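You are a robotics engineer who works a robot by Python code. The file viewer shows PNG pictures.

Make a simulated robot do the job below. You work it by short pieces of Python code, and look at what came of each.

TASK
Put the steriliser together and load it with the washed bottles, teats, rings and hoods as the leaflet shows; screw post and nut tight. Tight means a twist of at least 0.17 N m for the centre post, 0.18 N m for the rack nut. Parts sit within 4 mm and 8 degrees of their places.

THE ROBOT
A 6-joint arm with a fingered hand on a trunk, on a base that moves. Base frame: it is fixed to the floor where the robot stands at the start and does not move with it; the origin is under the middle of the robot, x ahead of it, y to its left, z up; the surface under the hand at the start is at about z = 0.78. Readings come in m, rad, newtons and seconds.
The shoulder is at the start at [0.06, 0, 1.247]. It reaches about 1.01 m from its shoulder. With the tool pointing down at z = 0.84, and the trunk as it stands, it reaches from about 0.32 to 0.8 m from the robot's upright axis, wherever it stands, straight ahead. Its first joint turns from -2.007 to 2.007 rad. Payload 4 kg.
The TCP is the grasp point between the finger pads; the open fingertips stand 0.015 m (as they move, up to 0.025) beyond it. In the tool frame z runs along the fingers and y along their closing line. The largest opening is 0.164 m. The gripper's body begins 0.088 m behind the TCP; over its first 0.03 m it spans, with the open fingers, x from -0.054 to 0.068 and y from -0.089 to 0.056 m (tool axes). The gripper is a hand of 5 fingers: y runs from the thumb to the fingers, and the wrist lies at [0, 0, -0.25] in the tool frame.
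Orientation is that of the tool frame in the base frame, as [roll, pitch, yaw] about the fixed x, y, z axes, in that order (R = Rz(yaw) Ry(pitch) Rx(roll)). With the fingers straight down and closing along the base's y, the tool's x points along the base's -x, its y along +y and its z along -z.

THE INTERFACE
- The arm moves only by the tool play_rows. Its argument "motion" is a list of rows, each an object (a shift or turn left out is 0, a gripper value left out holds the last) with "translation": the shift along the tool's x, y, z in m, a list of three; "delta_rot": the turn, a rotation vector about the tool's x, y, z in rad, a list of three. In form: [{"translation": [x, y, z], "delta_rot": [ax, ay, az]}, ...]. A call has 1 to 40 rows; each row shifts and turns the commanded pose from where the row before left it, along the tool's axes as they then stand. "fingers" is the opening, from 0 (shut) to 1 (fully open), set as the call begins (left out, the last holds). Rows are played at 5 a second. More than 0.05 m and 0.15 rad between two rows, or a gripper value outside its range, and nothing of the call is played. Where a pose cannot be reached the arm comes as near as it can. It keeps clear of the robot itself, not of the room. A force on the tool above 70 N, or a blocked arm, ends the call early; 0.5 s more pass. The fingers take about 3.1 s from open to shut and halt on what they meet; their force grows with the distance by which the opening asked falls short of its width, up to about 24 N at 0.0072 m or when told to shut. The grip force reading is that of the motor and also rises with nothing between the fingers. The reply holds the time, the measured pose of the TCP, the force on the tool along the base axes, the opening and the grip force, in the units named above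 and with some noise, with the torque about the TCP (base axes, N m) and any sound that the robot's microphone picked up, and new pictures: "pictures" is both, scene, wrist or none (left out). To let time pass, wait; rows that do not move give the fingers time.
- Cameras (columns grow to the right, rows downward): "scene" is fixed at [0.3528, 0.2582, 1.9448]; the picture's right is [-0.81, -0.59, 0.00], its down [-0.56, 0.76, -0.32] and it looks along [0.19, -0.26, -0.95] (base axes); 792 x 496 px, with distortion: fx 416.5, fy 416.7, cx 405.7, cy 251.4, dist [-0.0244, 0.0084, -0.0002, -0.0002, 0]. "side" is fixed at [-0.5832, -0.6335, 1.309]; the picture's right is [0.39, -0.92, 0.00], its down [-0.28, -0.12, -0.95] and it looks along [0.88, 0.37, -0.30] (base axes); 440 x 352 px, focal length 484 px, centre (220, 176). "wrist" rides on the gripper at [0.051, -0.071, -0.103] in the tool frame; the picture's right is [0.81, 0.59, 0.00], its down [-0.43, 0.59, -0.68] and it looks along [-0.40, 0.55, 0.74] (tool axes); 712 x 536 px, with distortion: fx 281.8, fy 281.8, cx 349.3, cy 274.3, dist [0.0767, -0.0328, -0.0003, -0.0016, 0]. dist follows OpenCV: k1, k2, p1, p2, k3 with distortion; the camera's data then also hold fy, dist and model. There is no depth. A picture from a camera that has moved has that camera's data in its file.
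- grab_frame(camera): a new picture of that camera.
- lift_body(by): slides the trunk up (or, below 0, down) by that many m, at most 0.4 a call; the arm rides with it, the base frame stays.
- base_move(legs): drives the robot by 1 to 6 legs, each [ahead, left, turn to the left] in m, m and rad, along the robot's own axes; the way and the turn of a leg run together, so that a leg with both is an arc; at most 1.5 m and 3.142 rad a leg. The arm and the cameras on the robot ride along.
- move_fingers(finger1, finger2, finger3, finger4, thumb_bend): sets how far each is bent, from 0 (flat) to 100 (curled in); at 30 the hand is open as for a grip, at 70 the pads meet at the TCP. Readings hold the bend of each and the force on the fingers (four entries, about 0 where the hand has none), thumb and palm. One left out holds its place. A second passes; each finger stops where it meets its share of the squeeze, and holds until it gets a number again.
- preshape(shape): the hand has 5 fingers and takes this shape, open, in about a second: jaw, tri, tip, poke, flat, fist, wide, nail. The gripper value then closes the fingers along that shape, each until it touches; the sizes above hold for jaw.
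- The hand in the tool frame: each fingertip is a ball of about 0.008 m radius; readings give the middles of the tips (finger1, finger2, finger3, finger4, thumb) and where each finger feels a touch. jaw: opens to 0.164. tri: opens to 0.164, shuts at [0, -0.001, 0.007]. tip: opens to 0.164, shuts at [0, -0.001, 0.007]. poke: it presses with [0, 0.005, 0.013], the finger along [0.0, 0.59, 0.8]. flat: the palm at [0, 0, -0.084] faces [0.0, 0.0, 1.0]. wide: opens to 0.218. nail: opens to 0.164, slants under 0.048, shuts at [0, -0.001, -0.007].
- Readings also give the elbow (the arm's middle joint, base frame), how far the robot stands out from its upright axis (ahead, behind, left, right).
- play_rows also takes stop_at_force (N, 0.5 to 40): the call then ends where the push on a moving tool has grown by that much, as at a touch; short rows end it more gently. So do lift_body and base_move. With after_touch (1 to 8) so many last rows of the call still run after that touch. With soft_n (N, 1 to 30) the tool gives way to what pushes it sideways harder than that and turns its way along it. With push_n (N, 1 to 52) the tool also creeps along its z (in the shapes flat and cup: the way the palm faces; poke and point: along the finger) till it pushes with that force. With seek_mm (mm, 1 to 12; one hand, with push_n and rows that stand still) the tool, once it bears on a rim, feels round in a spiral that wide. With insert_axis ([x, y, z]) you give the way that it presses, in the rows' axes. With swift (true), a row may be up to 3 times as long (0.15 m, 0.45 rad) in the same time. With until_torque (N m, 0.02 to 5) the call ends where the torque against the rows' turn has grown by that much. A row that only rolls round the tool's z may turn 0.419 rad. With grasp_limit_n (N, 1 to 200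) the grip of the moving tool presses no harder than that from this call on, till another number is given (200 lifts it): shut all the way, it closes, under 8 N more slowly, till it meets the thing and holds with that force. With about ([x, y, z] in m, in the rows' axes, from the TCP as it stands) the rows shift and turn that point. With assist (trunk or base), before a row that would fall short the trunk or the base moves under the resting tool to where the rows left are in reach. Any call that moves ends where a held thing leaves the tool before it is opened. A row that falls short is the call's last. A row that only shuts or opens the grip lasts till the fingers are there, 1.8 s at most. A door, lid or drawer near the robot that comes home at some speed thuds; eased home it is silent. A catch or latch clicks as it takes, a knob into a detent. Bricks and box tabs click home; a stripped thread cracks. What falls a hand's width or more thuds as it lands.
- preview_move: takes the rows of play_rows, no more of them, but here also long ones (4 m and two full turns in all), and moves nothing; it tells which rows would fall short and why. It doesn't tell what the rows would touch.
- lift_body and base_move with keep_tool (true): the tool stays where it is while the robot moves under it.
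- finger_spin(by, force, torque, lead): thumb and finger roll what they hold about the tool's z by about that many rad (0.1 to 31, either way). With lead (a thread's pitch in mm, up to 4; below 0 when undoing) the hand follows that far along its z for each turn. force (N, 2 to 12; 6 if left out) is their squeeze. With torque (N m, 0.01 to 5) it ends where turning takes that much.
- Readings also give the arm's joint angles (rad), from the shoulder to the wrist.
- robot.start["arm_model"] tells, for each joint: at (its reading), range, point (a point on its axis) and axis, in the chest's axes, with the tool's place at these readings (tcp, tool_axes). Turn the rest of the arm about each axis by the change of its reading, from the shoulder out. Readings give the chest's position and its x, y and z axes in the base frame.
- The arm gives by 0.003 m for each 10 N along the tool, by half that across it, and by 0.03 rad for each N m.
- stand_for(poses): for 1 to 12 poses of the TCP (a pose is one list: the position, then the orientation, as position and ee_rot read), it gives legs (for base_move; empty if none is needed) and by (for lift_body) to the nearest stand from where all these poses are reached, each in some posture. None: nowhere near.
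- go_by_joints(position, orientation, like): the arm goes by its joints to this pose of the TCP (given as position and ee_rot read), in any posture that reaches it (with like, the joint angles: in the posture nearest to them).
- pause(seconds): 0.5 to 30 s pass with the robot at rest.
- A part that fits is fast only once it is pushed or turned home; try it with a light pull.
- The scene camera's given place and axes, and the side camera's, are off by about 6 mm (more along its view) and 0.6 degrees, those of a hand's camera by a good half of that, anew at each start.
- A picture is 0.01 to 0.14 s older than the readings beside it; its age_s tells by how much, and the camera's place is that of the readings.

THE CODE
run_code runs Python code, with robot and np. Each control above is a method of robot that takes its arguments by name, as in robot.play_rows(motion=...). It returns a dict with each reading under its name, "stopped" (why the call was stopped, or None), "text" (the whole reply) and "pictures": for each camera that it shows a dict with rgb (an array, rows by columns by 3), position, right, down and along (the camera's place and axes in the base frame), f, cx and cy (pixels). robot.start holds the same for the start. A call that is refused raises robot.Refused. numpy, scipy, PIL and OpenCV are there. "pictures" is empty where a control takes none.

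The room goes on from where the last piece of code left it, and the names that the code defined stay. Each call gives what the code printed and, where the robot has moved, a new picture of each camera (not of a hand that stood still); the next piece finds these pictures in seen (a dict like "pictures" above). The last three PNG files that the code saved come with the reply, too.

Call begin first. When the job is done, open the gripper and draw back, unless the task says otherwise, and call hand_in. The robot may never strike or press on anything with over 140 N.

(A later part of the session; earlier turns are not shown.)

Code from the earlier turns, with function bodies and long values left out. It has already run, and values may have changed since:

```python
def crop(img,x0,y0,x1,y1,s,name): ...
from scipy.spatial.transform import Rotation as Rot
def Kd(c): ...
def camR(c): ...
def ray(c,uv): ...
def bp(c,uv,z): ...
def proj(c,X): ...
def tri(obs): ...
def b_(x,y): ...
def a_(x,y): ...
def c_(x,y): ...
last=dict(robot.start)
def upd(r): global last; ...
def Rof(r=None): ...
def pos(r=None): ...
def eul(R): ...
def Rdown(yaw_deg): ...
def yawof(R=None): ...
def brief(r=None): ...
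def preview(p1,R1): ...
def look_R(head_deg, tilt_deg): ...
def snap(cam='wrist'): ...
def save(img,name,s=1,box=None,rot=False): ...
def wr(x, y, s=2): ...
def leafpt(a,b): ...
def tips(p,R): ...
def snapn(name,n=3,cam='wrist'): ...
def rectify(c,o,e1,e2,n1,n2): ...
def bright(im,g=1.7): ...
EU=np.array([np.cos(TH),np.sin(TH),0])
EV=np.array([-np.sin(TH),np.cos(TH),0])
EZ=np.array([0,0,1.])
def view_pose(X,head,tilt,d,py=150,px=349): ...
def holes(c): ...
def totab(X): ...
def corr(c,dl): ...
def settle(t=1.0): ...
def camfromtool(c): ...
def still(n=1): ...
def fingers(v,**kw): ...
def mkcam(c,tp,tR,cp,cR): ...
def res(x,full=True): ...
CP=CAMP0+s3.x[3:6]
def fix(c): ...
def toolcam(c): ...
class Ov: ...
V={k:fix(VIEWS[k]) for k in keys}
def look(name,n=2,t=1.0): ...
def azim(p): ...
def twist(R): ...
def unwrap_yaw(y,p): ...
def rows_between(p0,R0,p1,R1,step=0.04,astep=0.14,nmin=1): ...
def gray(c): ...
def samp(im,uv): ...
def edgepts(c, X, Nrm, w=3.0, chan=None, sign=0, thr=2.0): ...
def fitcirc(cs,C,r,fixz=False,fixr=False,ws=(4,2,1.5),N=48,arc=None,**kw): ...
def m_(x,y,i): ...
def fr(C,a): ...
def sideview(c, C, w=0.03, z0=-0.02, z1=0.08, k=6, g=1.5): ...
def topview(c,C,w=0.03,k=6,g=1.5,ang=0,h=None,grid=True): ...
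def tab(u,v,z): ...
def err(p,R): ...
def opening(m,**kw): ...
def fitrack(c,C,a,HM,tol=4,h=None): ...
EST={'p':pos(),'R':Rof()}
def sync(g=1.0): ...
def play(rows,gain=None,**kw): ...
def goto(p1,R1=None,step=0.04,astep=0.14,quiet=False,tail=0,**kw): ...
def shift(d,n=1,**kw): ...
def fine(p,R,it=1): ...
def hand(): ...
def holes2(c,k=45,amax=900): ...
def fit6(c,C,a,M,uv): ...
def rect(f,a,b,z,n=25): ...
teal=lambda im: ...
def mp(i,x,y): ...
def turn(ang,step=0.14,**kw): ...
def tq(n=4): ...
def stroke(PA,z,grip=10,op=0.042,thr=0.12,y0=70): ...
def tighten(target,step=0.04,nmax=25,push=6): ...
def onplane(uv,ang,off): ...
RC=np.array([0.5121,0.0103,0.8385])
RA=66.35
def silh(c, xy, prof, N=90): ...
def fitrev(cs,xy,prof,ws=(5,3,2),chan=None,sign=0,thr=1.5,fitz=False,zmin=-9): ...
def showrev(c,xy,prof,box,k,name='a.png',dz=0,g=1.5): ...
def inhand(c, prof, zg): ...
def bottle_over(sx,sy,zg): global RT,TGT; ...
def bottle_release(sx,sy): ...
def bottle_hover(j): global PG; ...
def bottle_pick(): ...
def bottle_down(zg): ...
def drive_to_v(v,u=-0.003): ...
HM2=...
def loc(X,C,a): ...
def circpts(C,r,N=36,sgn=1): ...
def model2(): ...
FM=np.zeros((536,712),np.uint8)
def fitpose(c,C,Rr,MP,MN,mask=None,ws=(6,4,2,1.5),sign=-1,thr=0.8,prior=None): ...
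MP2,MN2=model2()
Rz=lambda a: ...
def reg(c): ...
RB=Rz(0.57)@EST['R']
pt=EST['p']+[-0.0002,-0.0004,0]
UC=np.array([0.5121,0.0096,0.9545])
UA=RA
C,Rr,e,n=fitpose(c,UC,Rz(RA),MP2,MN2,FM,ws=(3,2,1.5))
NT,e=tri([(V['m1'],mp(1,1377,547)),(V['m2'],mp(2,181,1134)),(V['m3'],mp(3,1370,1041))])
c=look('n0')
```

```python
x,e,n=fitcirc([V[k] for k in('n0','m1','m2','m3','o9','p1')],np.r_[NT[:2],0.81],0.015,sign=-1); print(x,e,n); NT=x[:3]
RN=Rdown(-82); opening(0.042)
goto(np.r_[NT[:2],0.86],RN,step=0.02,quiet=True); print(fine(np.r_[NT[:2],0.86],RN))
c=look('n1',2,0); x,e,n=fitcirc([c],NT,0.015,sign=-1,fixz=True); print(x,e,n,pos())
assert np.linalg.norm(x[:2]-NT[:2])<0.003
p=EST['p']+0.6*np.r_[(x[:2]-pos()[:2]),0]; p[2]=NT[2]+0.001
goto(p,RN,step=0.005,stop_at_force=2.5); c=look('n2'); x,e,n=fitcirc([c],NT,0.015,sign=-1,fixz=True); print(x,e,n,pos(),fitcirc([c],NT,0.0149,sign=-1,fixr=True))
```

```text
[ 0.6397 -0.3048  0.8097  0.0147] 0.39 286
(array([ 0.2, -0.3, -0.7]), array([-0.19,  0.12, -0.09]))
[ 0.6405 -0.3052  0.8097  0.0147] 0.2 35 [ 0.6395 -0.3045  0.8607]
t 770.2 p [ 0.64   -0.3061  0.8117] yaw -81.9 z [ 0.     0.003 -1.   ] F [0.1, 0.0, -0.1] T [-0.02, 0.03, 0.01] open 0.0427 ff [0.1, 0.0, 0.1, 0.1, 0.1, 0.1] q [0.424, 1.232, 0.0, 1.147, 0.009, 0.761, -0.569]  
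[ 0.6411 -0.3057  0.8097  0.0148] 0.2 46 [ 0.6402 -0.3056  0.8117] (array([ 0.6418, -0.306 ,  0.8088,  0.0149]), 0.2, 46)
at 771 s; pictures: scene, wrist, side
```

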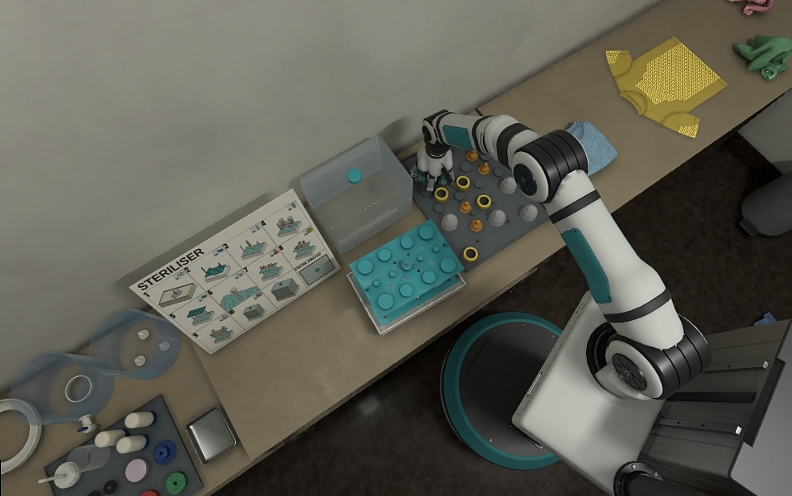

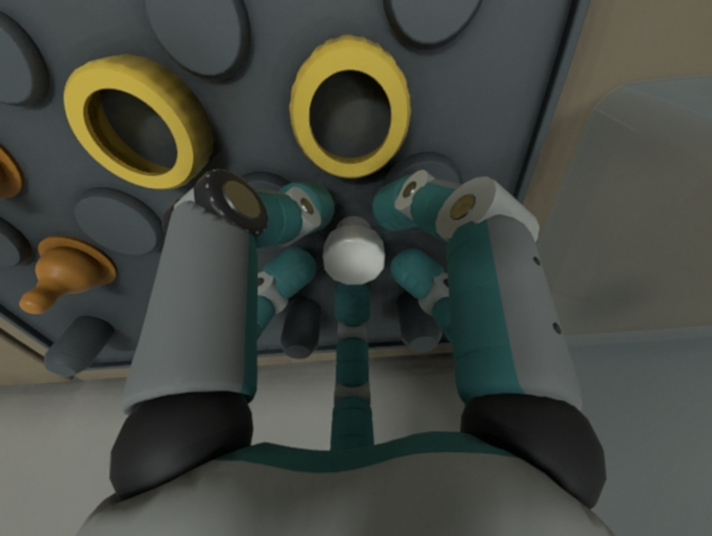

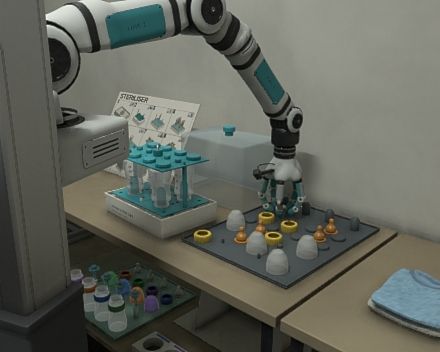

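```python
shift([0.0005,0,-0.0016]); settle(0.5)
fingers(0.0,grasp_limit_n=3); settle(); hand()
fingers(0.0,grasp_limit_n=10); settle(1.5); hand(); zg=pos()[2]; print(zg)
shift([0,0,0.03],6,stop_at_force=5); assert not last['stopped']
goto(np.r_[EST['p'][:2]-0.02*EV[:2],0.92],quiet=True)
goto(tab(0.60,-0.06,1.07),quiet=True)
RN=Rdown(-20)
goto(np.r_[UC[:2],1.07],RN,quiet=True); goto(np.r_[UC[:2],1.035],RN,step=0.01,quiet=True); print(fine(np.r_[UC[:2],1.035],RN)); hand()
c=look('n3',3,0)
C,Rr,e,n=fitpose(c,UC+EZ*0.001,Rz(RA+0.3),MP2,MN2,FM,ws=(3,2,1.5)); print(C,Rot.from_matrix(Rr).as_euler('xyz',degrees=True),e,n,pos())
save(bright(c['rgbf'][160:310,290:420],1.6),'a.png',6)
```

```text
open 0.0273 grip 3.1 ff [2.9, 2.6, 2.6, 2.9, 2.6, 0.1] r [20.9 20.7 21.  21.2 21.6] z [6.7 5.8 5.9 7.2 5.6] F [0.13, -0.04, 0.12] T [-0.02, -0.02, -0.02]
open 0.0272 grip 10.3 ff [9.1, 7.9, 8.4, 8.5, 7.8, 0.1] r [19.8 20.7 20.3 19.8 19.8] z [6.1 5.8 5.8 6.2 6. ] F [0.01, 0.06, -0.17] T [-0.01, 0.03, 0.0]
0.8097
(array([-0.3,  0.7,  1.4]), array([ 0.23, -0.14, -0.14]))
open 0.027 grip 10.0 ff [9.3, 8.8, 8.7, 9.5, 7.4, 0.0] r [19.8 20.5 20.9 20.2 19.8] z [6.1 6.  6.4 6.9 6. ] F [-0.08, 0.01, -0.16] T [0.05, -0.02, -0.01]
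[0.5128 0.0093 0.9549] [-0.6829 -0.7014 66.6701] 0.34 162 [0.5124 0.0089 1.0336]
at 786 s; pictures: scene, wrist, side, a.png
```

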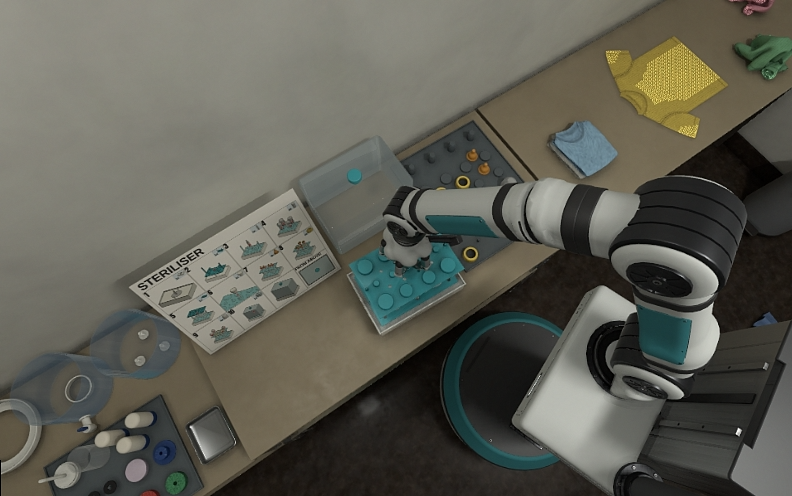

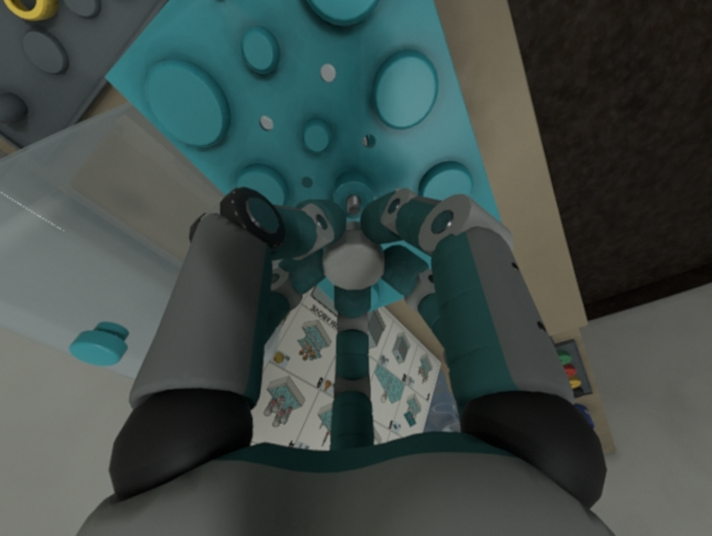

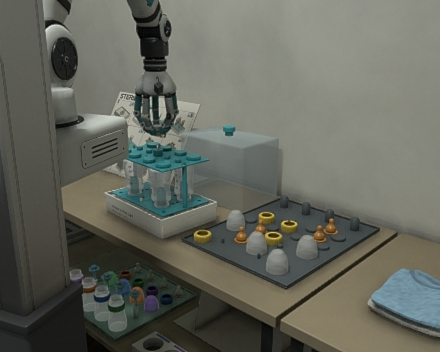

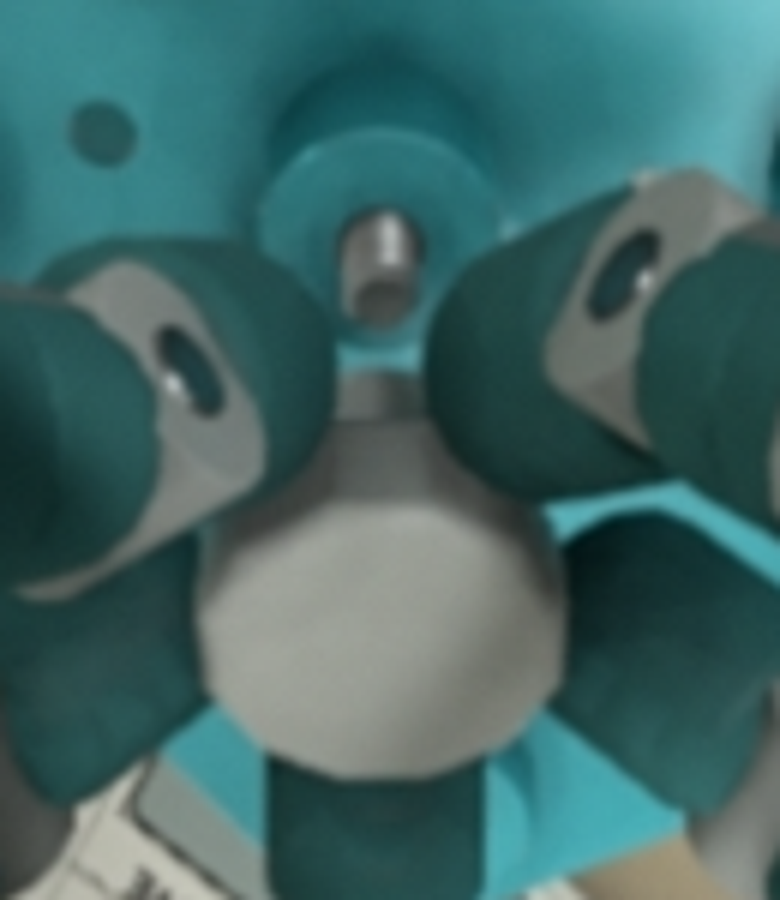

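```python
x,e,n=fitcirc([c],pos()-EZ*0.0005,0.01475,sign=-1,fixz=True); print(x,e,n,(x[:3]-pos())*1000)
x2,e,n=fitcirc([c],pos()-EZ*0.0005,0.01475,sign=-1,fixr=True); print(x2,e,n,(x2[:3]-pos())*1000)
st=bp(c,(290+383.5/6-.5,160+300.5/6-.5),0.985); print(st)
hb,e,n=fitcirc([c],C+EZ*0.0168,0.0128,sign=-1,fixz=True,arc=(-1,0)); print(hb,e,n)
sh=bp(c,(290+378.5/6-.5,160+368.5/6-.5),pos()[2]-0.0257); hd=x[:3]-c['position']; hd[2]=0; hd/=np.linalg.norm(hd); print('shank centre',sh+hd*0.009)
d=st-x[:3]; d[2]=0; print(d*1000)
NOFF=c['tR'].T@np.r_[(x[:2]-pos()[:2]),0]
shift(d-EZ*0.015,3); settle(0.6)
shift([0,0,-0.026],22,stop_at_force=2.5); brief(); settle(); hand(); print('nut foot z',pos()[2]-(zg-0.784))
```

```text
[0.5148 0.0109 1.0331 0.0147] 0.24 47 [ 2.4046  1.9667 -0.5   ]
[0.5149 0.0109 1.033  0.0147] 0.24 47 [ 2.484   2.0221 -0.6089]
[0.5113 0.0087 0.985 ]
[0.5124 0.0091 0.9717 0.013 ] 0.07 20
shank centre [0.5135 0.0096 1.0079]
[-3.5165 -2.2149  0.    ]
t 790.4 p [0.5088 0.0079 1.0093] yaw -19.9 z [-0.003 -0.004 -1.   ] F [0.4, 0.6, 0.6] T [-0.01, 0.0, 0.01] open 0.0275 ff [9.9, 8.3, 9.0, 9.4, 7.8, 0.0] q [-0.096, 0.436, 0.0, 2.025, -0.002, 0.682, -1.127] STOP: stopped in row 11: the force on the tool changed by as much as was asked; the commanded pose now lies on the row's line, as far along as the tool got
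open 0.0275 grip 10.2 ff [10.0, 8.4, 9.0, 9.3, 7.9, 0.1] r [19.8 20.3 19.6 20.2 19.8] z [6.1 5.7 5.7 6.9 6. ] F [-0.21, -0.21, 0.12] T [0.02, 0.03, -0.01]
nut foot z 0.9836000000000001
at 791 s; pictures: scene, wrist, side
```

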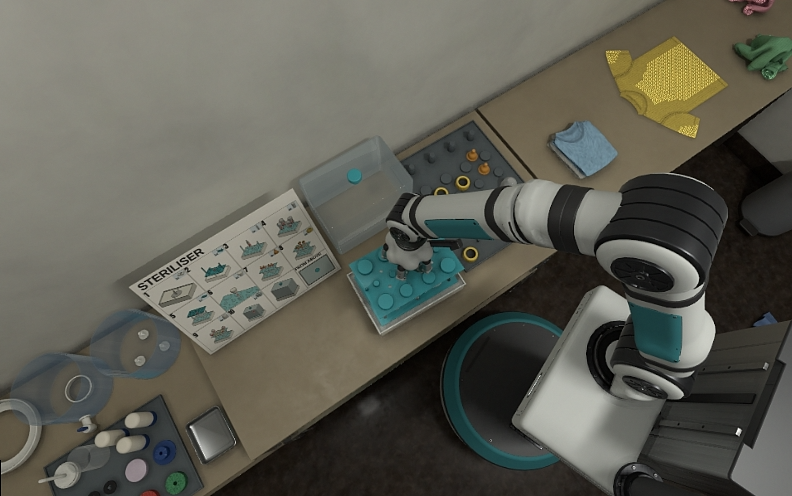

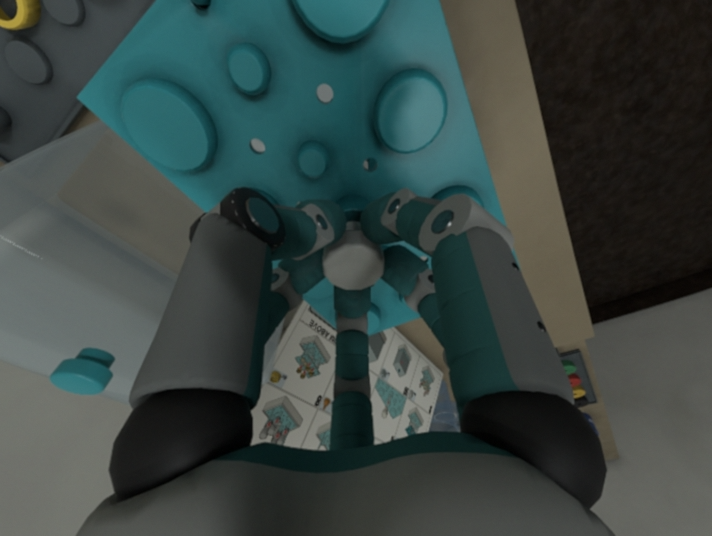

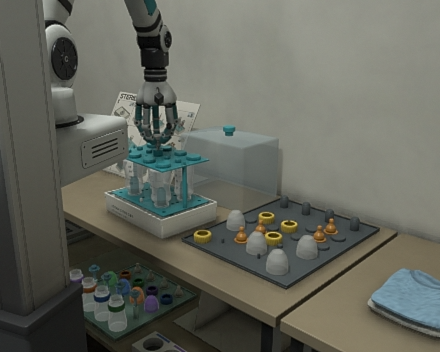

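```python
shift([0,0,0.004],2); shift([0.0021,0.0013,0]); settle(0.6)
c=look('n4',2,0); C,Rr,e,n=fitpose(c,UC+EZ*0.001,Rz(RA+0.3),MP2,MN2,FM,ws=(3,2,1.5)); print(C,Rot.from_matrix(Rr).as_euler('xyz',degrees=True),e,n,pos())
save(bright(c['rgbf'][190:300,310:400],2.2),'a.png',8)
shift([0,0,-0.018],18,stop_at_force=2.5); brief(); settle(); hand(); print('nut foot z',pos()[2]-(zg-0.784))
```

```text
[0.5129 0.0092 0.9551] [-0.2888  0.0015 66.7056] 0.31 133 [0.5113 0.0076 1.0131]
t 796.6 p [0.5115 0.0087 1.0019] yaw -19.9 z [-0.002 -0.002 -1.   ] F [2.9, 1.0, -1.4] T [0.02, -0.01, 0.01] open 0.0266 ff [8.1, 9.4, 9.3, 9.4, 7.1, 0.0] q [-0.096, 0.456, 0.0, 2.019, 0.0, 0.667, -1.127] STOP: stopped in row 13: the force on the tool changed by as much as was asked; the commanded pose now lies on the row's line, as far along as the tool got
open 0.0266 grip 10.1 ff [8.4, 9.8, 9.5, 9.5, 7.2, 0.0] r [19.8 20.3 20.4 20.2 19.8] z [6.1 5.7 5.9 6.9 6. ] F [2.17, 2.22, -1.52] T [0.01, -0.01, 0.05]
nut foot z 0.9761000000000001
at 798 s; pictures: scene, wrist, side, a.png
```

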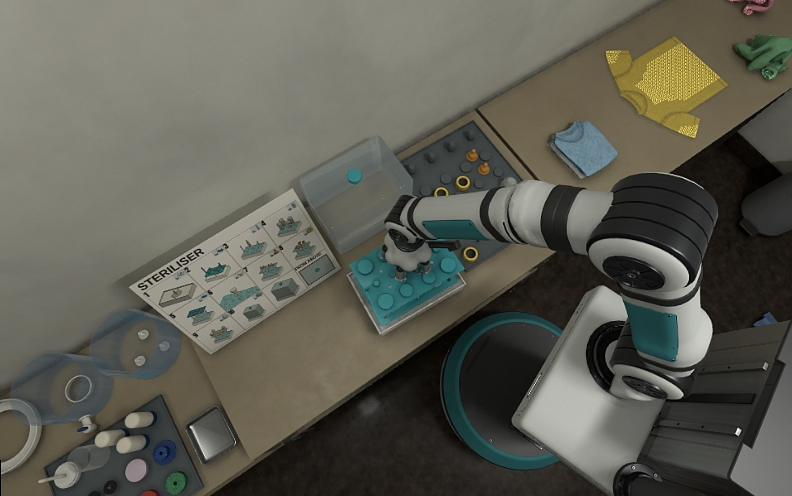

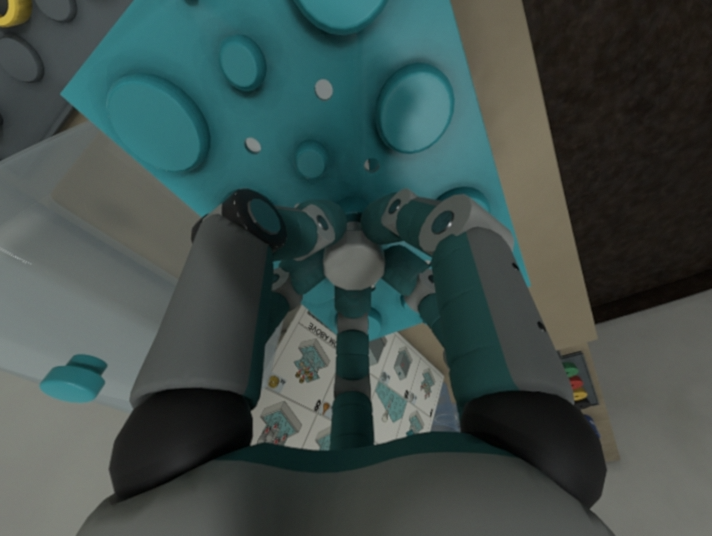

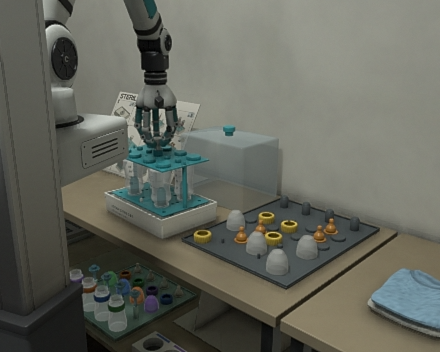

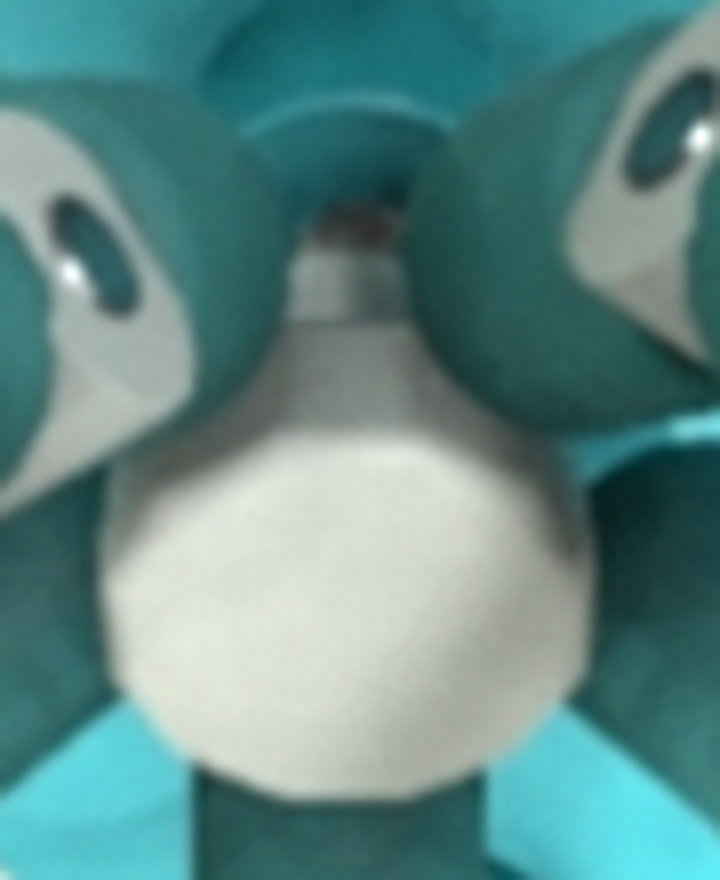

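```python
shift([0.0005,0.0006,-0.0005]); settle(0.6); hand()
ab=(NOFF*0.3).tolist(); print(ab)
for k in range(3):
    r=turn(1.3,step=0.1,push_n=3,until_torque=0.15,about=ab); brief()
    if r['stopped']: break
print(tq(2)); hand()
```

```text
open 0.0266 grip 10.2 ff [9.1, 9.2, 8.4, 9.7, 8.0, 0.1] r [19.8 20.3 20.4 20.2 19.8] z [6.1 5.7 5.9 6.9 6. ] F [0.54, -0.15, -0.5] T [0.0, -0.02, 0.05]
[-0.000478046654462338, 0.0007999657098165924, -4.15204307556542e-06]
t 801.4 p [0.5113 0.0105 1.0011] yaw -94.3 z [-0.002 -0.001 -1.   ] F [-1.7, -1.8, -0.3] T [-0.01, 0.0, 0.03] open 0.0275 ff [8.9, 8.7, 8.9, 10.3, 8.3, 0.0] q [-0.099, 0.459, 0.0, 2.016, -0.002, 0.667, 0.178]  
t 804.4 p [0.5117 0.0109 1.0007] yaw -169.1 z [-0.001 -0.004 -1.   ] F [-1.7, -1.3, 1.6] T [-0.05, 0.03, 0.03] open 0.028 ff [8.9, 9.3, 9.5, 10.1, 7.5, 0.0] q [-0.101, 0.463, 0.0, 2.014, -0.003, 0.667, 1.485]  
t 807.4 p [0.5117 0.0084 1.0014] yaw 116.4 z [-0.005  0.003 -1.   ] F [-2.8, 1.2, 4.3] T [0.02, 0.06, 0.02] open 0.0273 ff [8.6, 9.8, 9.9, 9.7, 7.9, 0.0] q [-0.096, 0.466, 0.0, 2.009, 0.007, 0.67, 2.772]  
(array([0.01, 0.02, 0.04]), array([-2.76,  0.84,  3.61]))
open 0.0273 grip 10.0 ff [8.6, 9.7, 9.9, 9.6, 8.0, 0.0] r [19.8 20.3 20.6 20.2 19.3] z [6.1 5.7 6.8 6.9 6.2] F [-2.63, 0.95, 3.38] T [0.01, 0.02, 0.04]
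at 808 s; pictures: scene, wrist, side
```

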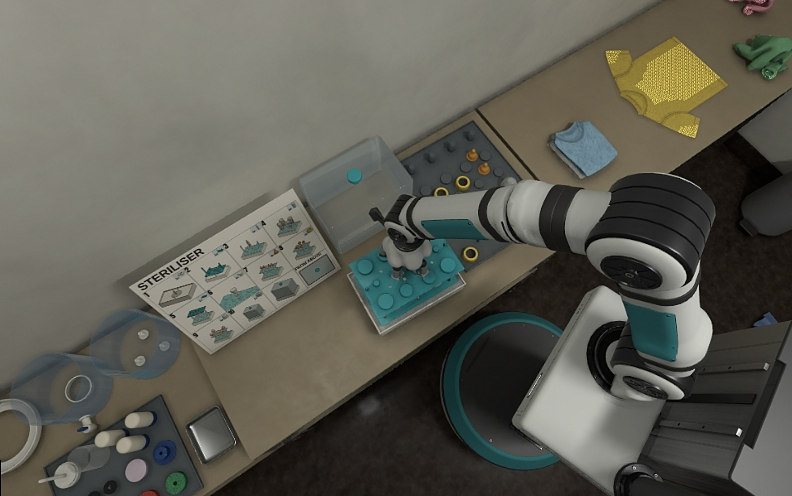

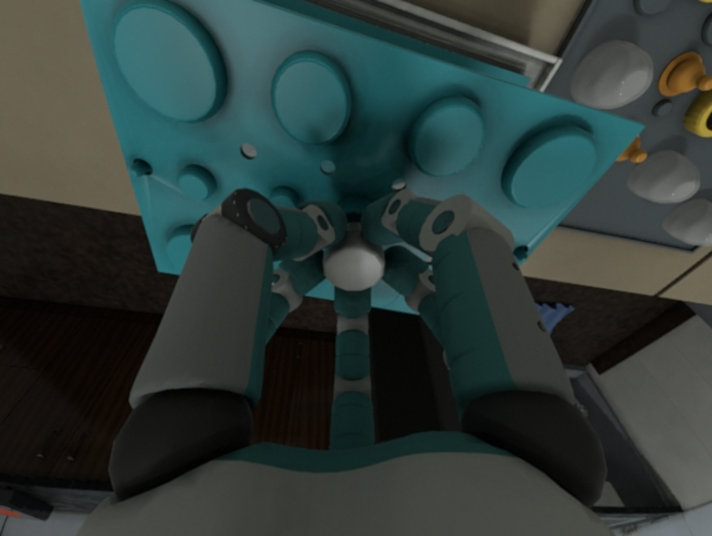

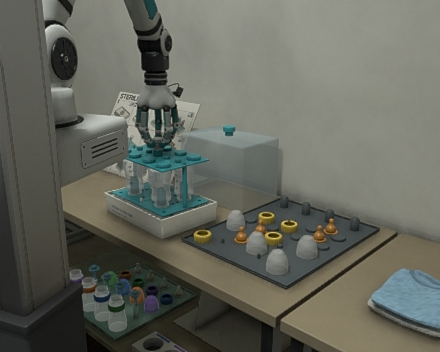

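```python
def nut_look(z):
    opening(0.044); settle(0.5); sync(1)
    p=np.r_[NA[:2],z]; goto(p,Rdown(75),quiet=True); fine(p,Rdown(75))
    c=look('n5',2,0); C,Rr,e,n=fitpose(c,UC+EZ*0.001,Rz(RA+0.3),MP2,MN2,FM,ws=(3,2,1.5))
    x,e2,n2=fitcirc([c],np.r_[pos()[:2],z],0.01475,sign=-1,fixz=True)
    hd=x[:3]-c['position']; hh=np.linalg.norm(hd[:2]); along=((x[:2]-C[:2])@hd[:2])/hh
    h=z+along*(-hd[2])/hh-C[2]
    print('rack',C,Rot.from_matrix(Rr).as_euler('xyz',degrees=True).round(2),e,'nut',x,e2,n2,'top over plate mm %.1f'%(h*1000),'tool',pos())
    return C,h
def nut_stroke(thr=0.12):
    fingers(0.0,grasp_limit_n=10); settle(1.5); hand()
    for k in range(4):
        r=turn(1.35,step=0.07,push_n=3,until_torque=thr); print('  yaw %.0f'%yawof(),pos(),last['wrist_force'],last['wrist_torque'],r['stopped'])
        if r['stopped']: return True
    return False
NA=np.array([0.5117,0.0095]); z=1.0005
for i in range(2):
    nut_look(z); done=nut_stroke(); z-=0.001
    if done: break
print(tq(3))
```

```text
rack [0.5114 0.0097 0.9547] [-0.78  0.11 66.68] 0.46 nut [0.51   0.0106 1.0005 0.0149] 0.25 38 top over plate mm 47.6 tool [0.5111 0.0104 0.9987]
open 0.0268 grip 9.7 ff [8.4, 8.4, 6.7, 8.1, 7.5, 0.0] r [20.8 20.7 19.8 18.5 19.9] z [6.1 5.8 6.4 6.4 5.7] F [0.7, -0.22, 0.02] T [-0.03, -0.01, 0.02]
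  yaw -2 [0.5125 0.0086 0.9961] [2.1, -4.0, 2.1] [-0.05, -0.01, 0.03] None
  yaw -80 [0.5115 0.0097 0.9891] [-0.8, -1.8, 2.7] [0.01, -0.05, 0.04] None
  yaw -157 [0.5115 0.0101 0.9886] [-2.1, 0.7, 2.6] [-0.05, -0.03, -0.01] None
  yaw 125 [0.5127 0.0104 0.9881] [-0.9, -0.1, 3.4] [-0.06, 0.06, 0.02] None
rack [0.5116 0.0103 0.9554] [-0.32  0.07 66.53] 0.53 nut [0.5094 0.0113 0.9995 0.0146] 0.34 42 top over plate mm 46.5 tool [0.5114 0.0095 0.9983]
open 0.0235 grip 6.5 ff [6.5, 5.7, 8.5, 6.4, 7.5, 0.0] r [21.  21.  21.3 19.8 18.4] z [6.4 6.3 7.  6.3 6.9] F [0.02, -0.52, -0.04] T [-0.05, 0.01, -0.04]
  yaw -3 [0.5128 0.0087 0.9973] [-1.9, -1.7, 3.3] [-0.01, 0.03, 0.04] None
  yaw -80 [0.5108 0.0097 0.9918] [-2.5, -1.2, -1.6] [-0.02, 0.04, 0.0] None
  yaw -157 [0.5108 0.0102 0.9866] [-3.1, 0.2, 2.5] [-0.11, 0.03, 0.03] None
  yaw 125 [0.5114 0.0119 0.988 ] [-1.0, 2.9, 2.8] [0.0, 0.07, 0.09] None
(array([-0.02 ,  0.1  ,  0.057]), array([-0.63,  2.68,  2.08]))
at 876 s; pictures: scene, wrist, side
```

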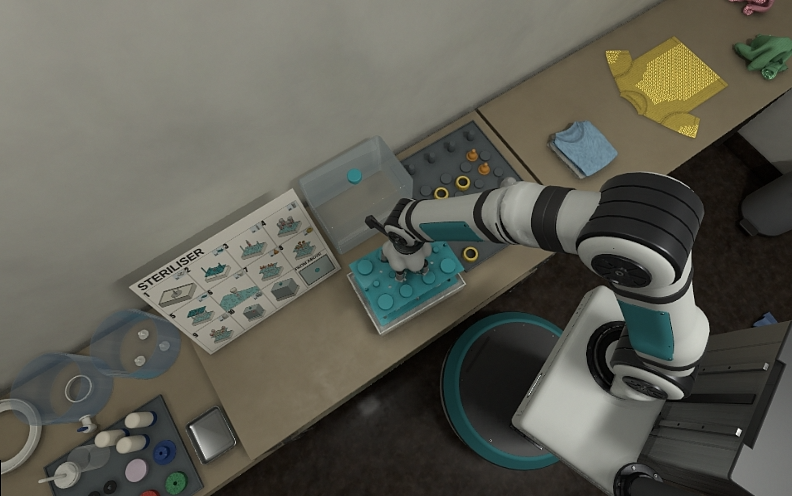

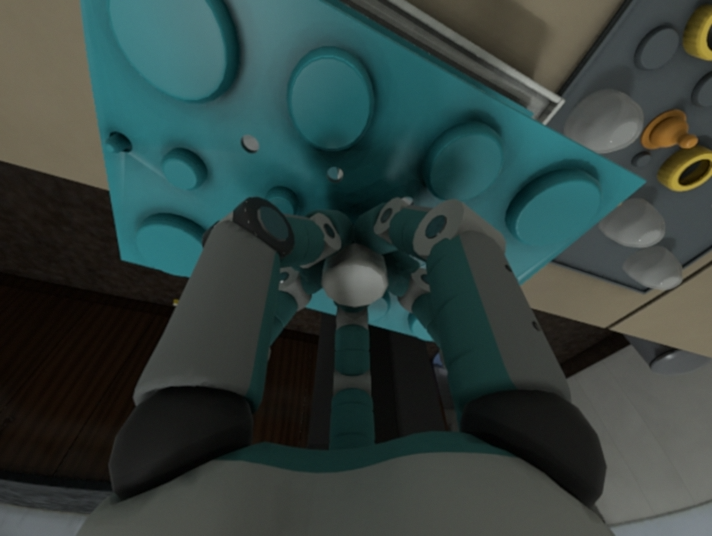

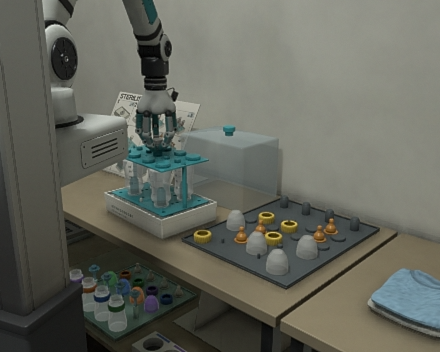

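```python
def nut_look(z):
    opening(0.046); settle(0.5); sync(1)
    p=np.r_[NA[:2],z]; goto(p,quiet=True); goto(p,Rdown(75),quiet=True); fine(p,Rdown(75))
    c=look('n5',2,0); C,Rr,e,n=fitpose(c,UC+EZ*0.001,Rz(RA+0.3),MP2,MN2,FM,ws=(3,2,1.5))
    x,e2,n2=fitcirc([c],np.r_[C[:2],C[2]+0.045],0.01475,sign=-1,fixz=True,ws=(5,3,2))
    hd=x[:3]-c['position']; hh=np.linalg.norm(hd[:2]); along=((x[:2]-C[:2])@hd[:2])/hh
    h=0.045+along*(-hd[2])/hh
    print('rack',C,Rot.from_matrix(Rr).as_euler('xyz',degrees=True).round(2),e,'nut',x,e2,n2,'top over plate mm %.1f'%(h*1000),'tool',pos())
    return C,h
def nut_stroke(thr=0.12):
    fingers(0.0,grasp_limit_n=10); settle(1.5); hand()
    for k in range(4):
        r=play([{'delta_rot':[0,0,0.0675],'translation':[0,0,0.0675*0.00125/6.283]}]*20,until_torque=thr,gain=0); print('  yaw %.0f'%yawof(),pos(),last['wrist_force'],last['wrist_torque'],last['opening'],r['stopped'])
        if r['stopped']: return True
    return False
z=1.002
for i in range(2):
    C,h=nut_look(z); done=nut_stroke(); z-=0.001
    if done: break
print(tq(3))
```

```text
rack [0.5118 0.011  0.9563] [-0.27 -0.01 66.39] 0.5 nut [0.5114 0.0104 1.0013 0.0143] 0.2 45 top over plate mm 44.7 tool [0.5119 0.0106 1.0009]
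open 0.027 grip 10.0 ff [8.2, 8.4, 9.5, 8.4, 7.2, 0.0] r [21.4 19.4 20.2 19.1 20. ] z [5.9 6.2 6.6 5.8 5.6] F [-1.16, 1.0, 0.12] T [0.05, -0.02, -0.02]
  yaw -3 [0.5122 0.0083 1.0003] [3.3, -0.5, -1.0] [-0.01, -0.05, 0.08] 0.0278 None
  yaw -80 [0.5118 0.0096 0.9994] [-0.7, -2.7, 1.3] [0.0, 0.01, 0.03] 0.0278 None
  yaw -157 [0.5114 0.0094 0.9995] [-1.4, -2.0, -0.8] [-0.02, 0.04, 0.06] 0.0279 None
  yaw 153 [0.5114 0.0099 0.9993] [-0.6, -1.4, -0.3] [-0.03, 0.05, 0.14] 0.028 stopped in row 14: the torque grew by the amount asked; the commanded pose is now the measured one
(array([-0.017,  0.027,  0.12 ]), array([-1.21, -1.6 , -0.06]))
at 910 s; pictures: scene, wrist, side
```

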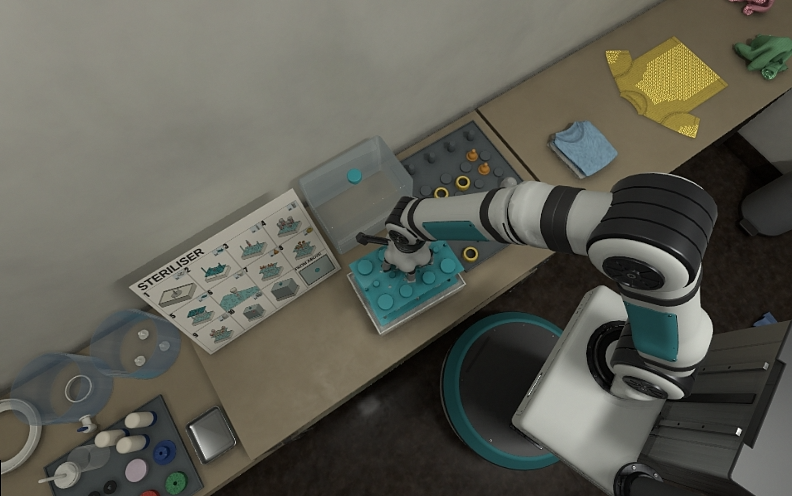

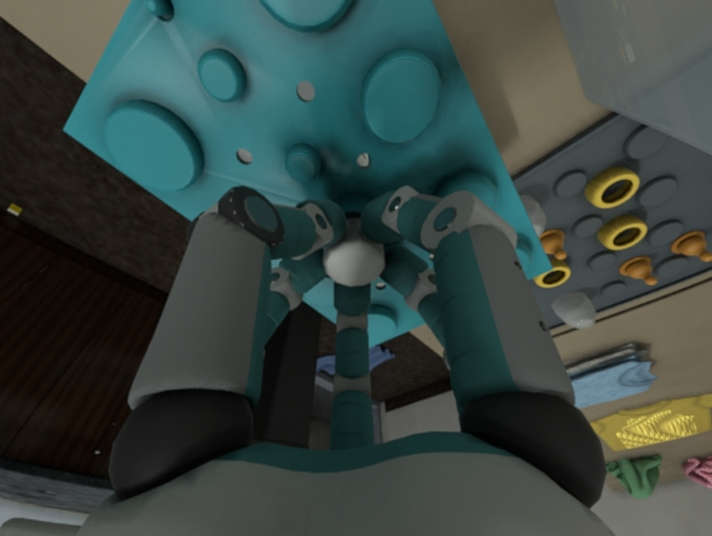

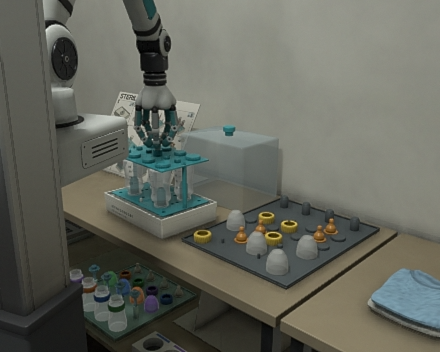

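```python
fingers(0.0,grasp_limit_n=17); settle(1.2); hand()
def tighten2(target,step=0.04,nmax=14):
    for i in range(nmax):
        if last['joint angles'][6]>2.9: print('wrist at end'); break
        r=play([{'delta_rot':[0,0,step/2]}]*2,gain=0); t1=last['wrist_torque'][2]; T,F=tq(4)
        snd=[l for l in r['text'].split('\n') if 'sound' in l or 'crack' in l]
        print('yaw %.1f'%yawof(),'Tz',t1,T,F,last['opening'],pos()[2],snd)
        if T[2]>=target: break
tighten2(0.255); print(tq(8))
c=look('n6',2,0); C,Rr,e,n=fitpose(c,UC+EZ*0.001,Rz(RA+0.3),MP2,MN2,FM,ws=(3,2,1.5)); print(C,Rot.from_matrix(Rr).as_euler('xyz',degrees=True),e,n)
```

```text
open 0.0278 grip 16.7 ff [14.2, 13.9, 14.4, 14.6, 13.0, 0.1] r [19.3 19.8 20.1 19.1 19.6] z [5.9 5.2 5.6 6.4 4.5] F [-0.89, -1.38, -0.18] T [-0.02, 0.01, 0.14]
yaw 151.1 Tz 0.21 [ 0.01  -0.012  0.21 ] [ 1.42  0.18 -0.03] 0.0278 0.9988 []
yaw 148.7 Tz 0.19 [0.002 0.002 0.188] [2.72 0.85 0.14] 0.0278 0.9988 []
yaw 146.5 Tz 0.23 [ 0.017 -0.002  0.225] [ 2.67  0.56 -0.05] 0.0278 0.9988 []
yaw 144.1 Tz 0.2 [ 0.008 -0.02   0.202] [2.98 0.88 0.11] 0.0278 0.9988 []
yaw 142.1 Tz 0.21 [ 0.008 -0.032  0.195] [2.96 0.77 0.06] 0.0278 0.9989 []
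yaw 139.6 Tz 0.21 [0.    0.015 0.205] [ 2.88  0.75 -0.15] 0.0278 0.9988 []
yaw 137.5 Tz 0.23 [0.003 0.012 0.24 ] [ 2.68  0.89 -0.02] 0.0278 0.9988 []
yaw 135.0 Tz 0.23 [0.023 0.025 0.25 ] [ 1.28  2.86 -0.07] 0.0278 0.9988 []
yaw 132.6 Tz 0.28 [0.048 0.008 0.258] [1.16 2.73 0.16] 0.0277 0.9988 []
(array([ 0.031, -0.001,  0.256]), array([1.31, 3.09, 0.23]))
[0.5105 0.0103 0.9553] [ 0.0987  0.1505 66.4246] 0.42 154
at 941 s; pictures: scene, wrist, side
```

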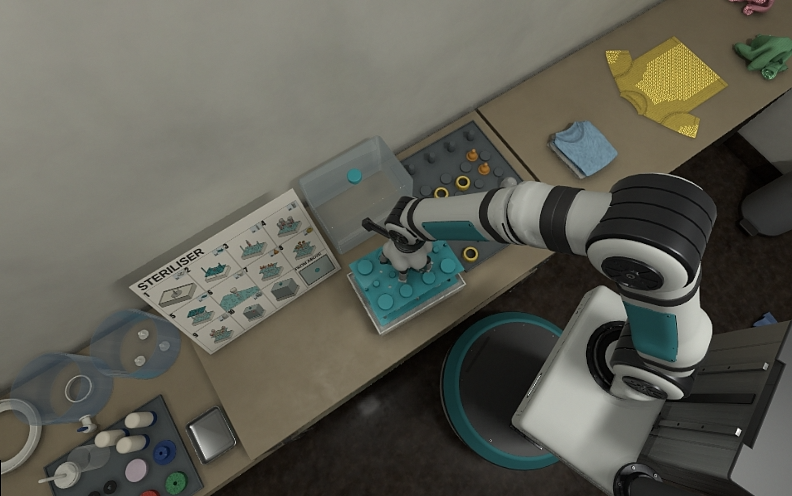

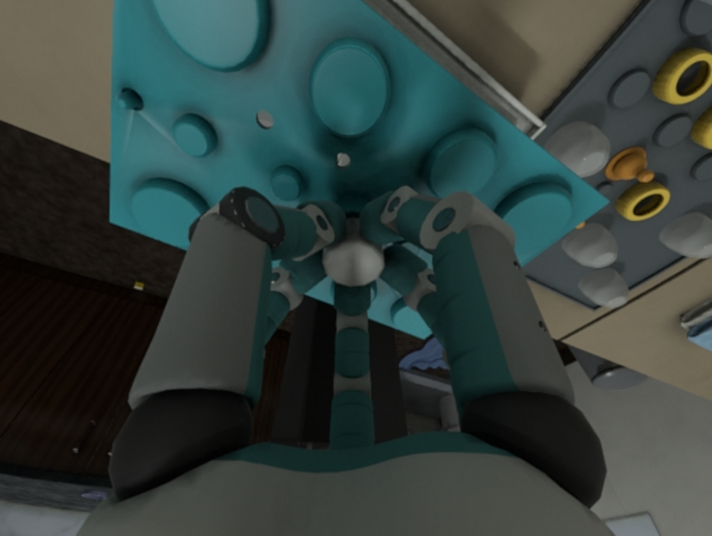

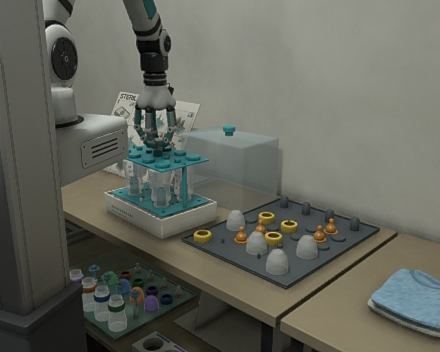

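```python
tighten2(0.26,nmax=1); print(tq(6))
opening(0.046); settle(0.5); sync(1); print(tq(3))
goto(np.r_[EST['p'][:2],1.09],step=0.02,quiet=True)
goto(np.r_[UC[:2],1.09],Rdown(RA-90-54.1),quiet=True); opening(0.10); c=look('w1')
C,Rr,e,n=fitpose(c,UC+EZ*0.001,Rz(RA+0.3),MP2,MN2,None,ws=(3,2,1.5)); print(C,Rot.from_matrix(Rr).as_euler('xyz',degrees=True),e,n)
def m_tab(x,y,z=0.784): return tab(0.82-y/2000,0.055-x/2000,z)
TE=[m_tab(*p) for p in[(303,626),(320,497),(574,356),(571,238)]]
RI=[m_tab(*p) for p in[(156,748),(428,533),(401,360),(245,349)]]
HO=[m_tab(*p) for p in[(177,523),(425,660),(620,530),(603,744)]]
opening(0.164)
goto(tab(0.50,-0.05,1.07),Rdown(-74),quiet=True); upd(robot.preshape(shape='wide'))
for i,(X,h,t,d,py) in enumerate([(tab(0.56,-0.13,0.80),-20,25,0.30,200),(tab(0.58,-0.16,0.80),-110,15,0.30,190)]):
    p,R=view_pose(X,h,t,d,py); tp=totab(tips(p,R)); print(totab(p),tp[:,2].min(),tp[:,1].max(),totab(p+R@CP))
    if i==0: goto(np.r_[p[:2],1.05],R,quiet=True); goto(p,R,step=0.02); look('m4')
save(np.hstack([sideview(V['m4'],X,0.03,-0.02,0.07,6) for X in(TE[0],TE[2],RI[1],HO[1],HO[0])]),'a.png')
save(np.hstack([sideview(V[k],X,0.03,-0.02,0.07,6) for k,X in(('p0',TE[3]),('m3',TE[3]),('p1',RI[3]),('p0',HO[2]),('k0',HO[3]))]),'b.png')
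```

```text
yaw 130.2 Tz 0.26 [0.008 0.    0.278] [ 2.72  1.12 -0.11] 0.0278 0.9988 []
(array([0.015, 0.008, 0.273]), array([2.56, 1.05, 0.02]))
(array([ 0.017, -0.02 ,  0.013]), array([ 0.03, -0.08,  0.15]))
[0.5119 0.0086 0.9567] [-0.0721 -0.0026 66.5717] 0.15 298
[ 0.4439 -0.1289  0.9251] 0.8955201441875076 -0.01583279954840696 [ 0.321  -0.129   0.9796]
t 966.8 p [ 0.3751 -0.2705  0.9696] yaw -71.4 z [ 0.393 -0.13  -0.91 ] F [-0.3, 0.4, -0.2] T [0.02, 0.01, 0.02] open 0.2169 ff [0.0, 0.0, 0.1, 0.0, 0.1, 0.1] q [0.703, 0.312, 0.0, 2.512, 2.054, 0.176, -3.011]  
[ 0.5809 -0.0747  0.9499] 0.9360508596736808 0.021290406428452247 [0.5807 0.0368 1.025 ]
at 968 s; pictures: scene, wrist, side, a.png, b.png
```

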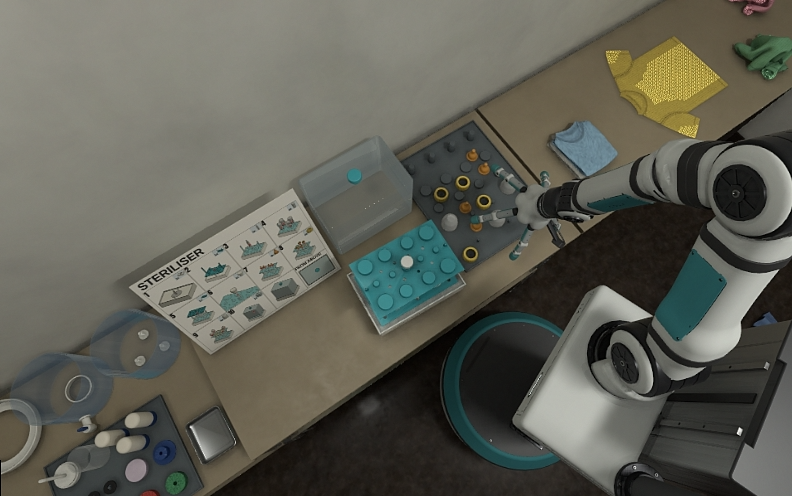

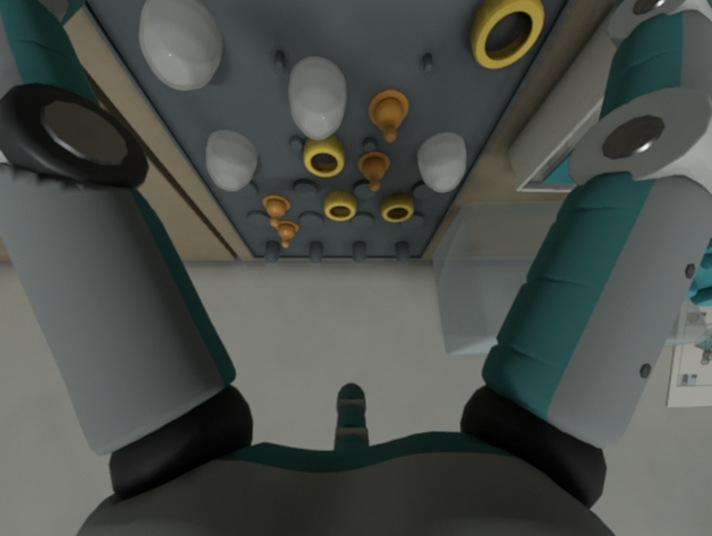

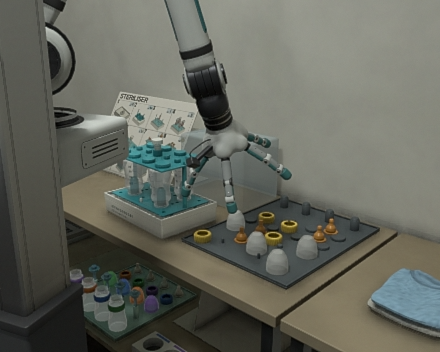

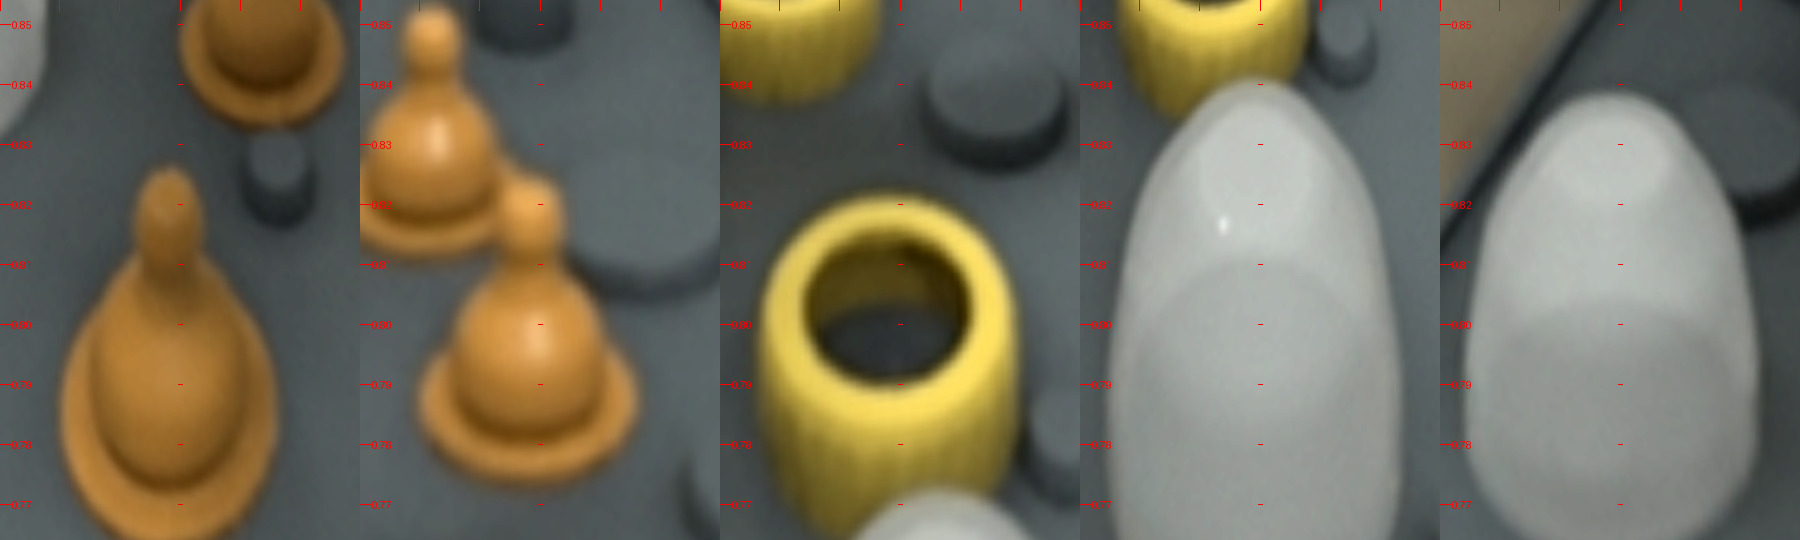

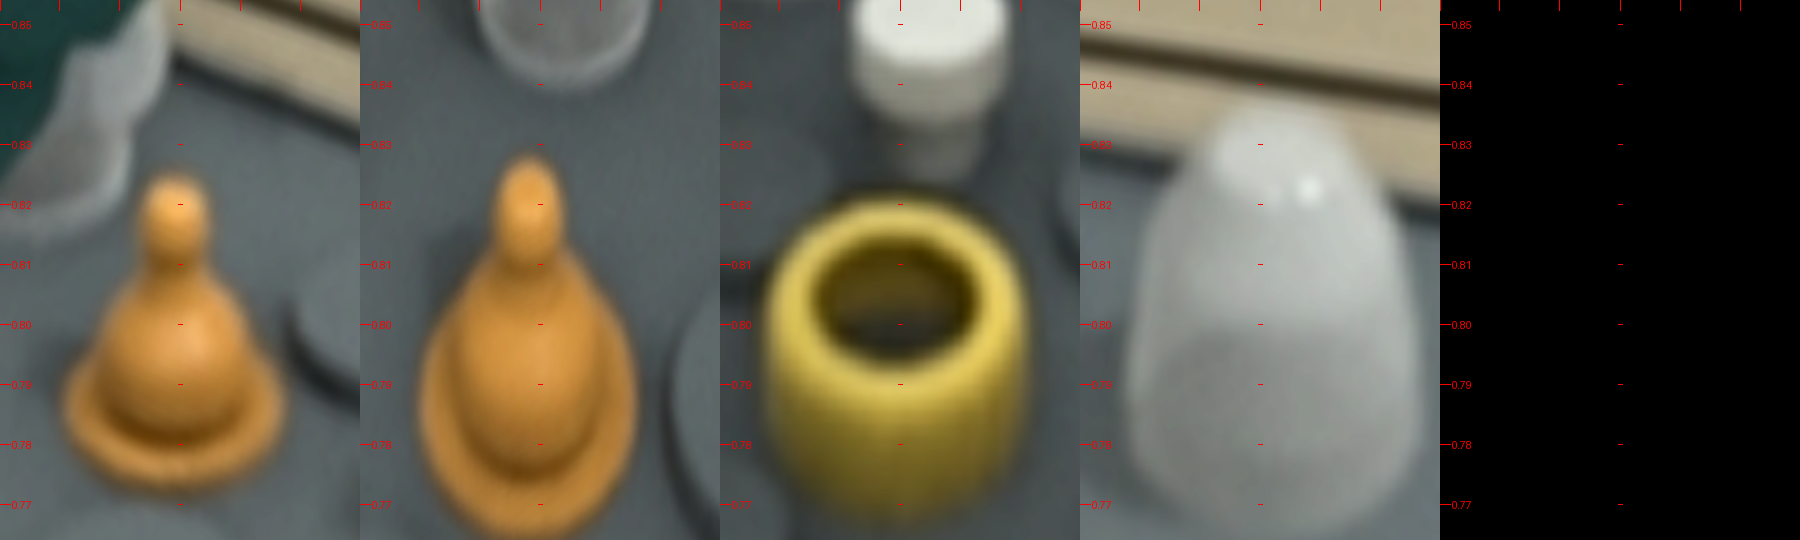

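```python
sync(1); brief()
p=np.r_[pos()[:2]+0.0*EU[:2],1.05]
rows=rows_between(pos(),Rof(),p,Rof(),0.02)+rows_between(p,Rof(),tab(0.52,-0.12,1.07),Rdown(-74),0.02,0.06)
print(robot.preview_move(motion=rows)['text'])
```

```text
t 967.8 p [ 0.3751 -0.2705  0.9698] yaw -71.4 z [ 0.393 -0.13  -0.91 ] F [-0.2, -1.0, 0.3] T [-0.02, 0.01, -0.02] open 0.2169 ff [0.0, 0.1, 0.0, 0.0, 0.0, 0.0] q [0.703, 0.312, 0.0, 2.512, 2.054, 0.175, -3.009]  
every row is in reach
fingertips at the last pose, as now bent (base frame): [[0.385, -0.191, 1.081], [0.524, -0.194, 1.081], [0.562, -0.329, 1.081], [0.446, -0.407, 1.082], [0.338, -0.32, 1.084]]
at 968 s; pictures: scene, wrist, side
```

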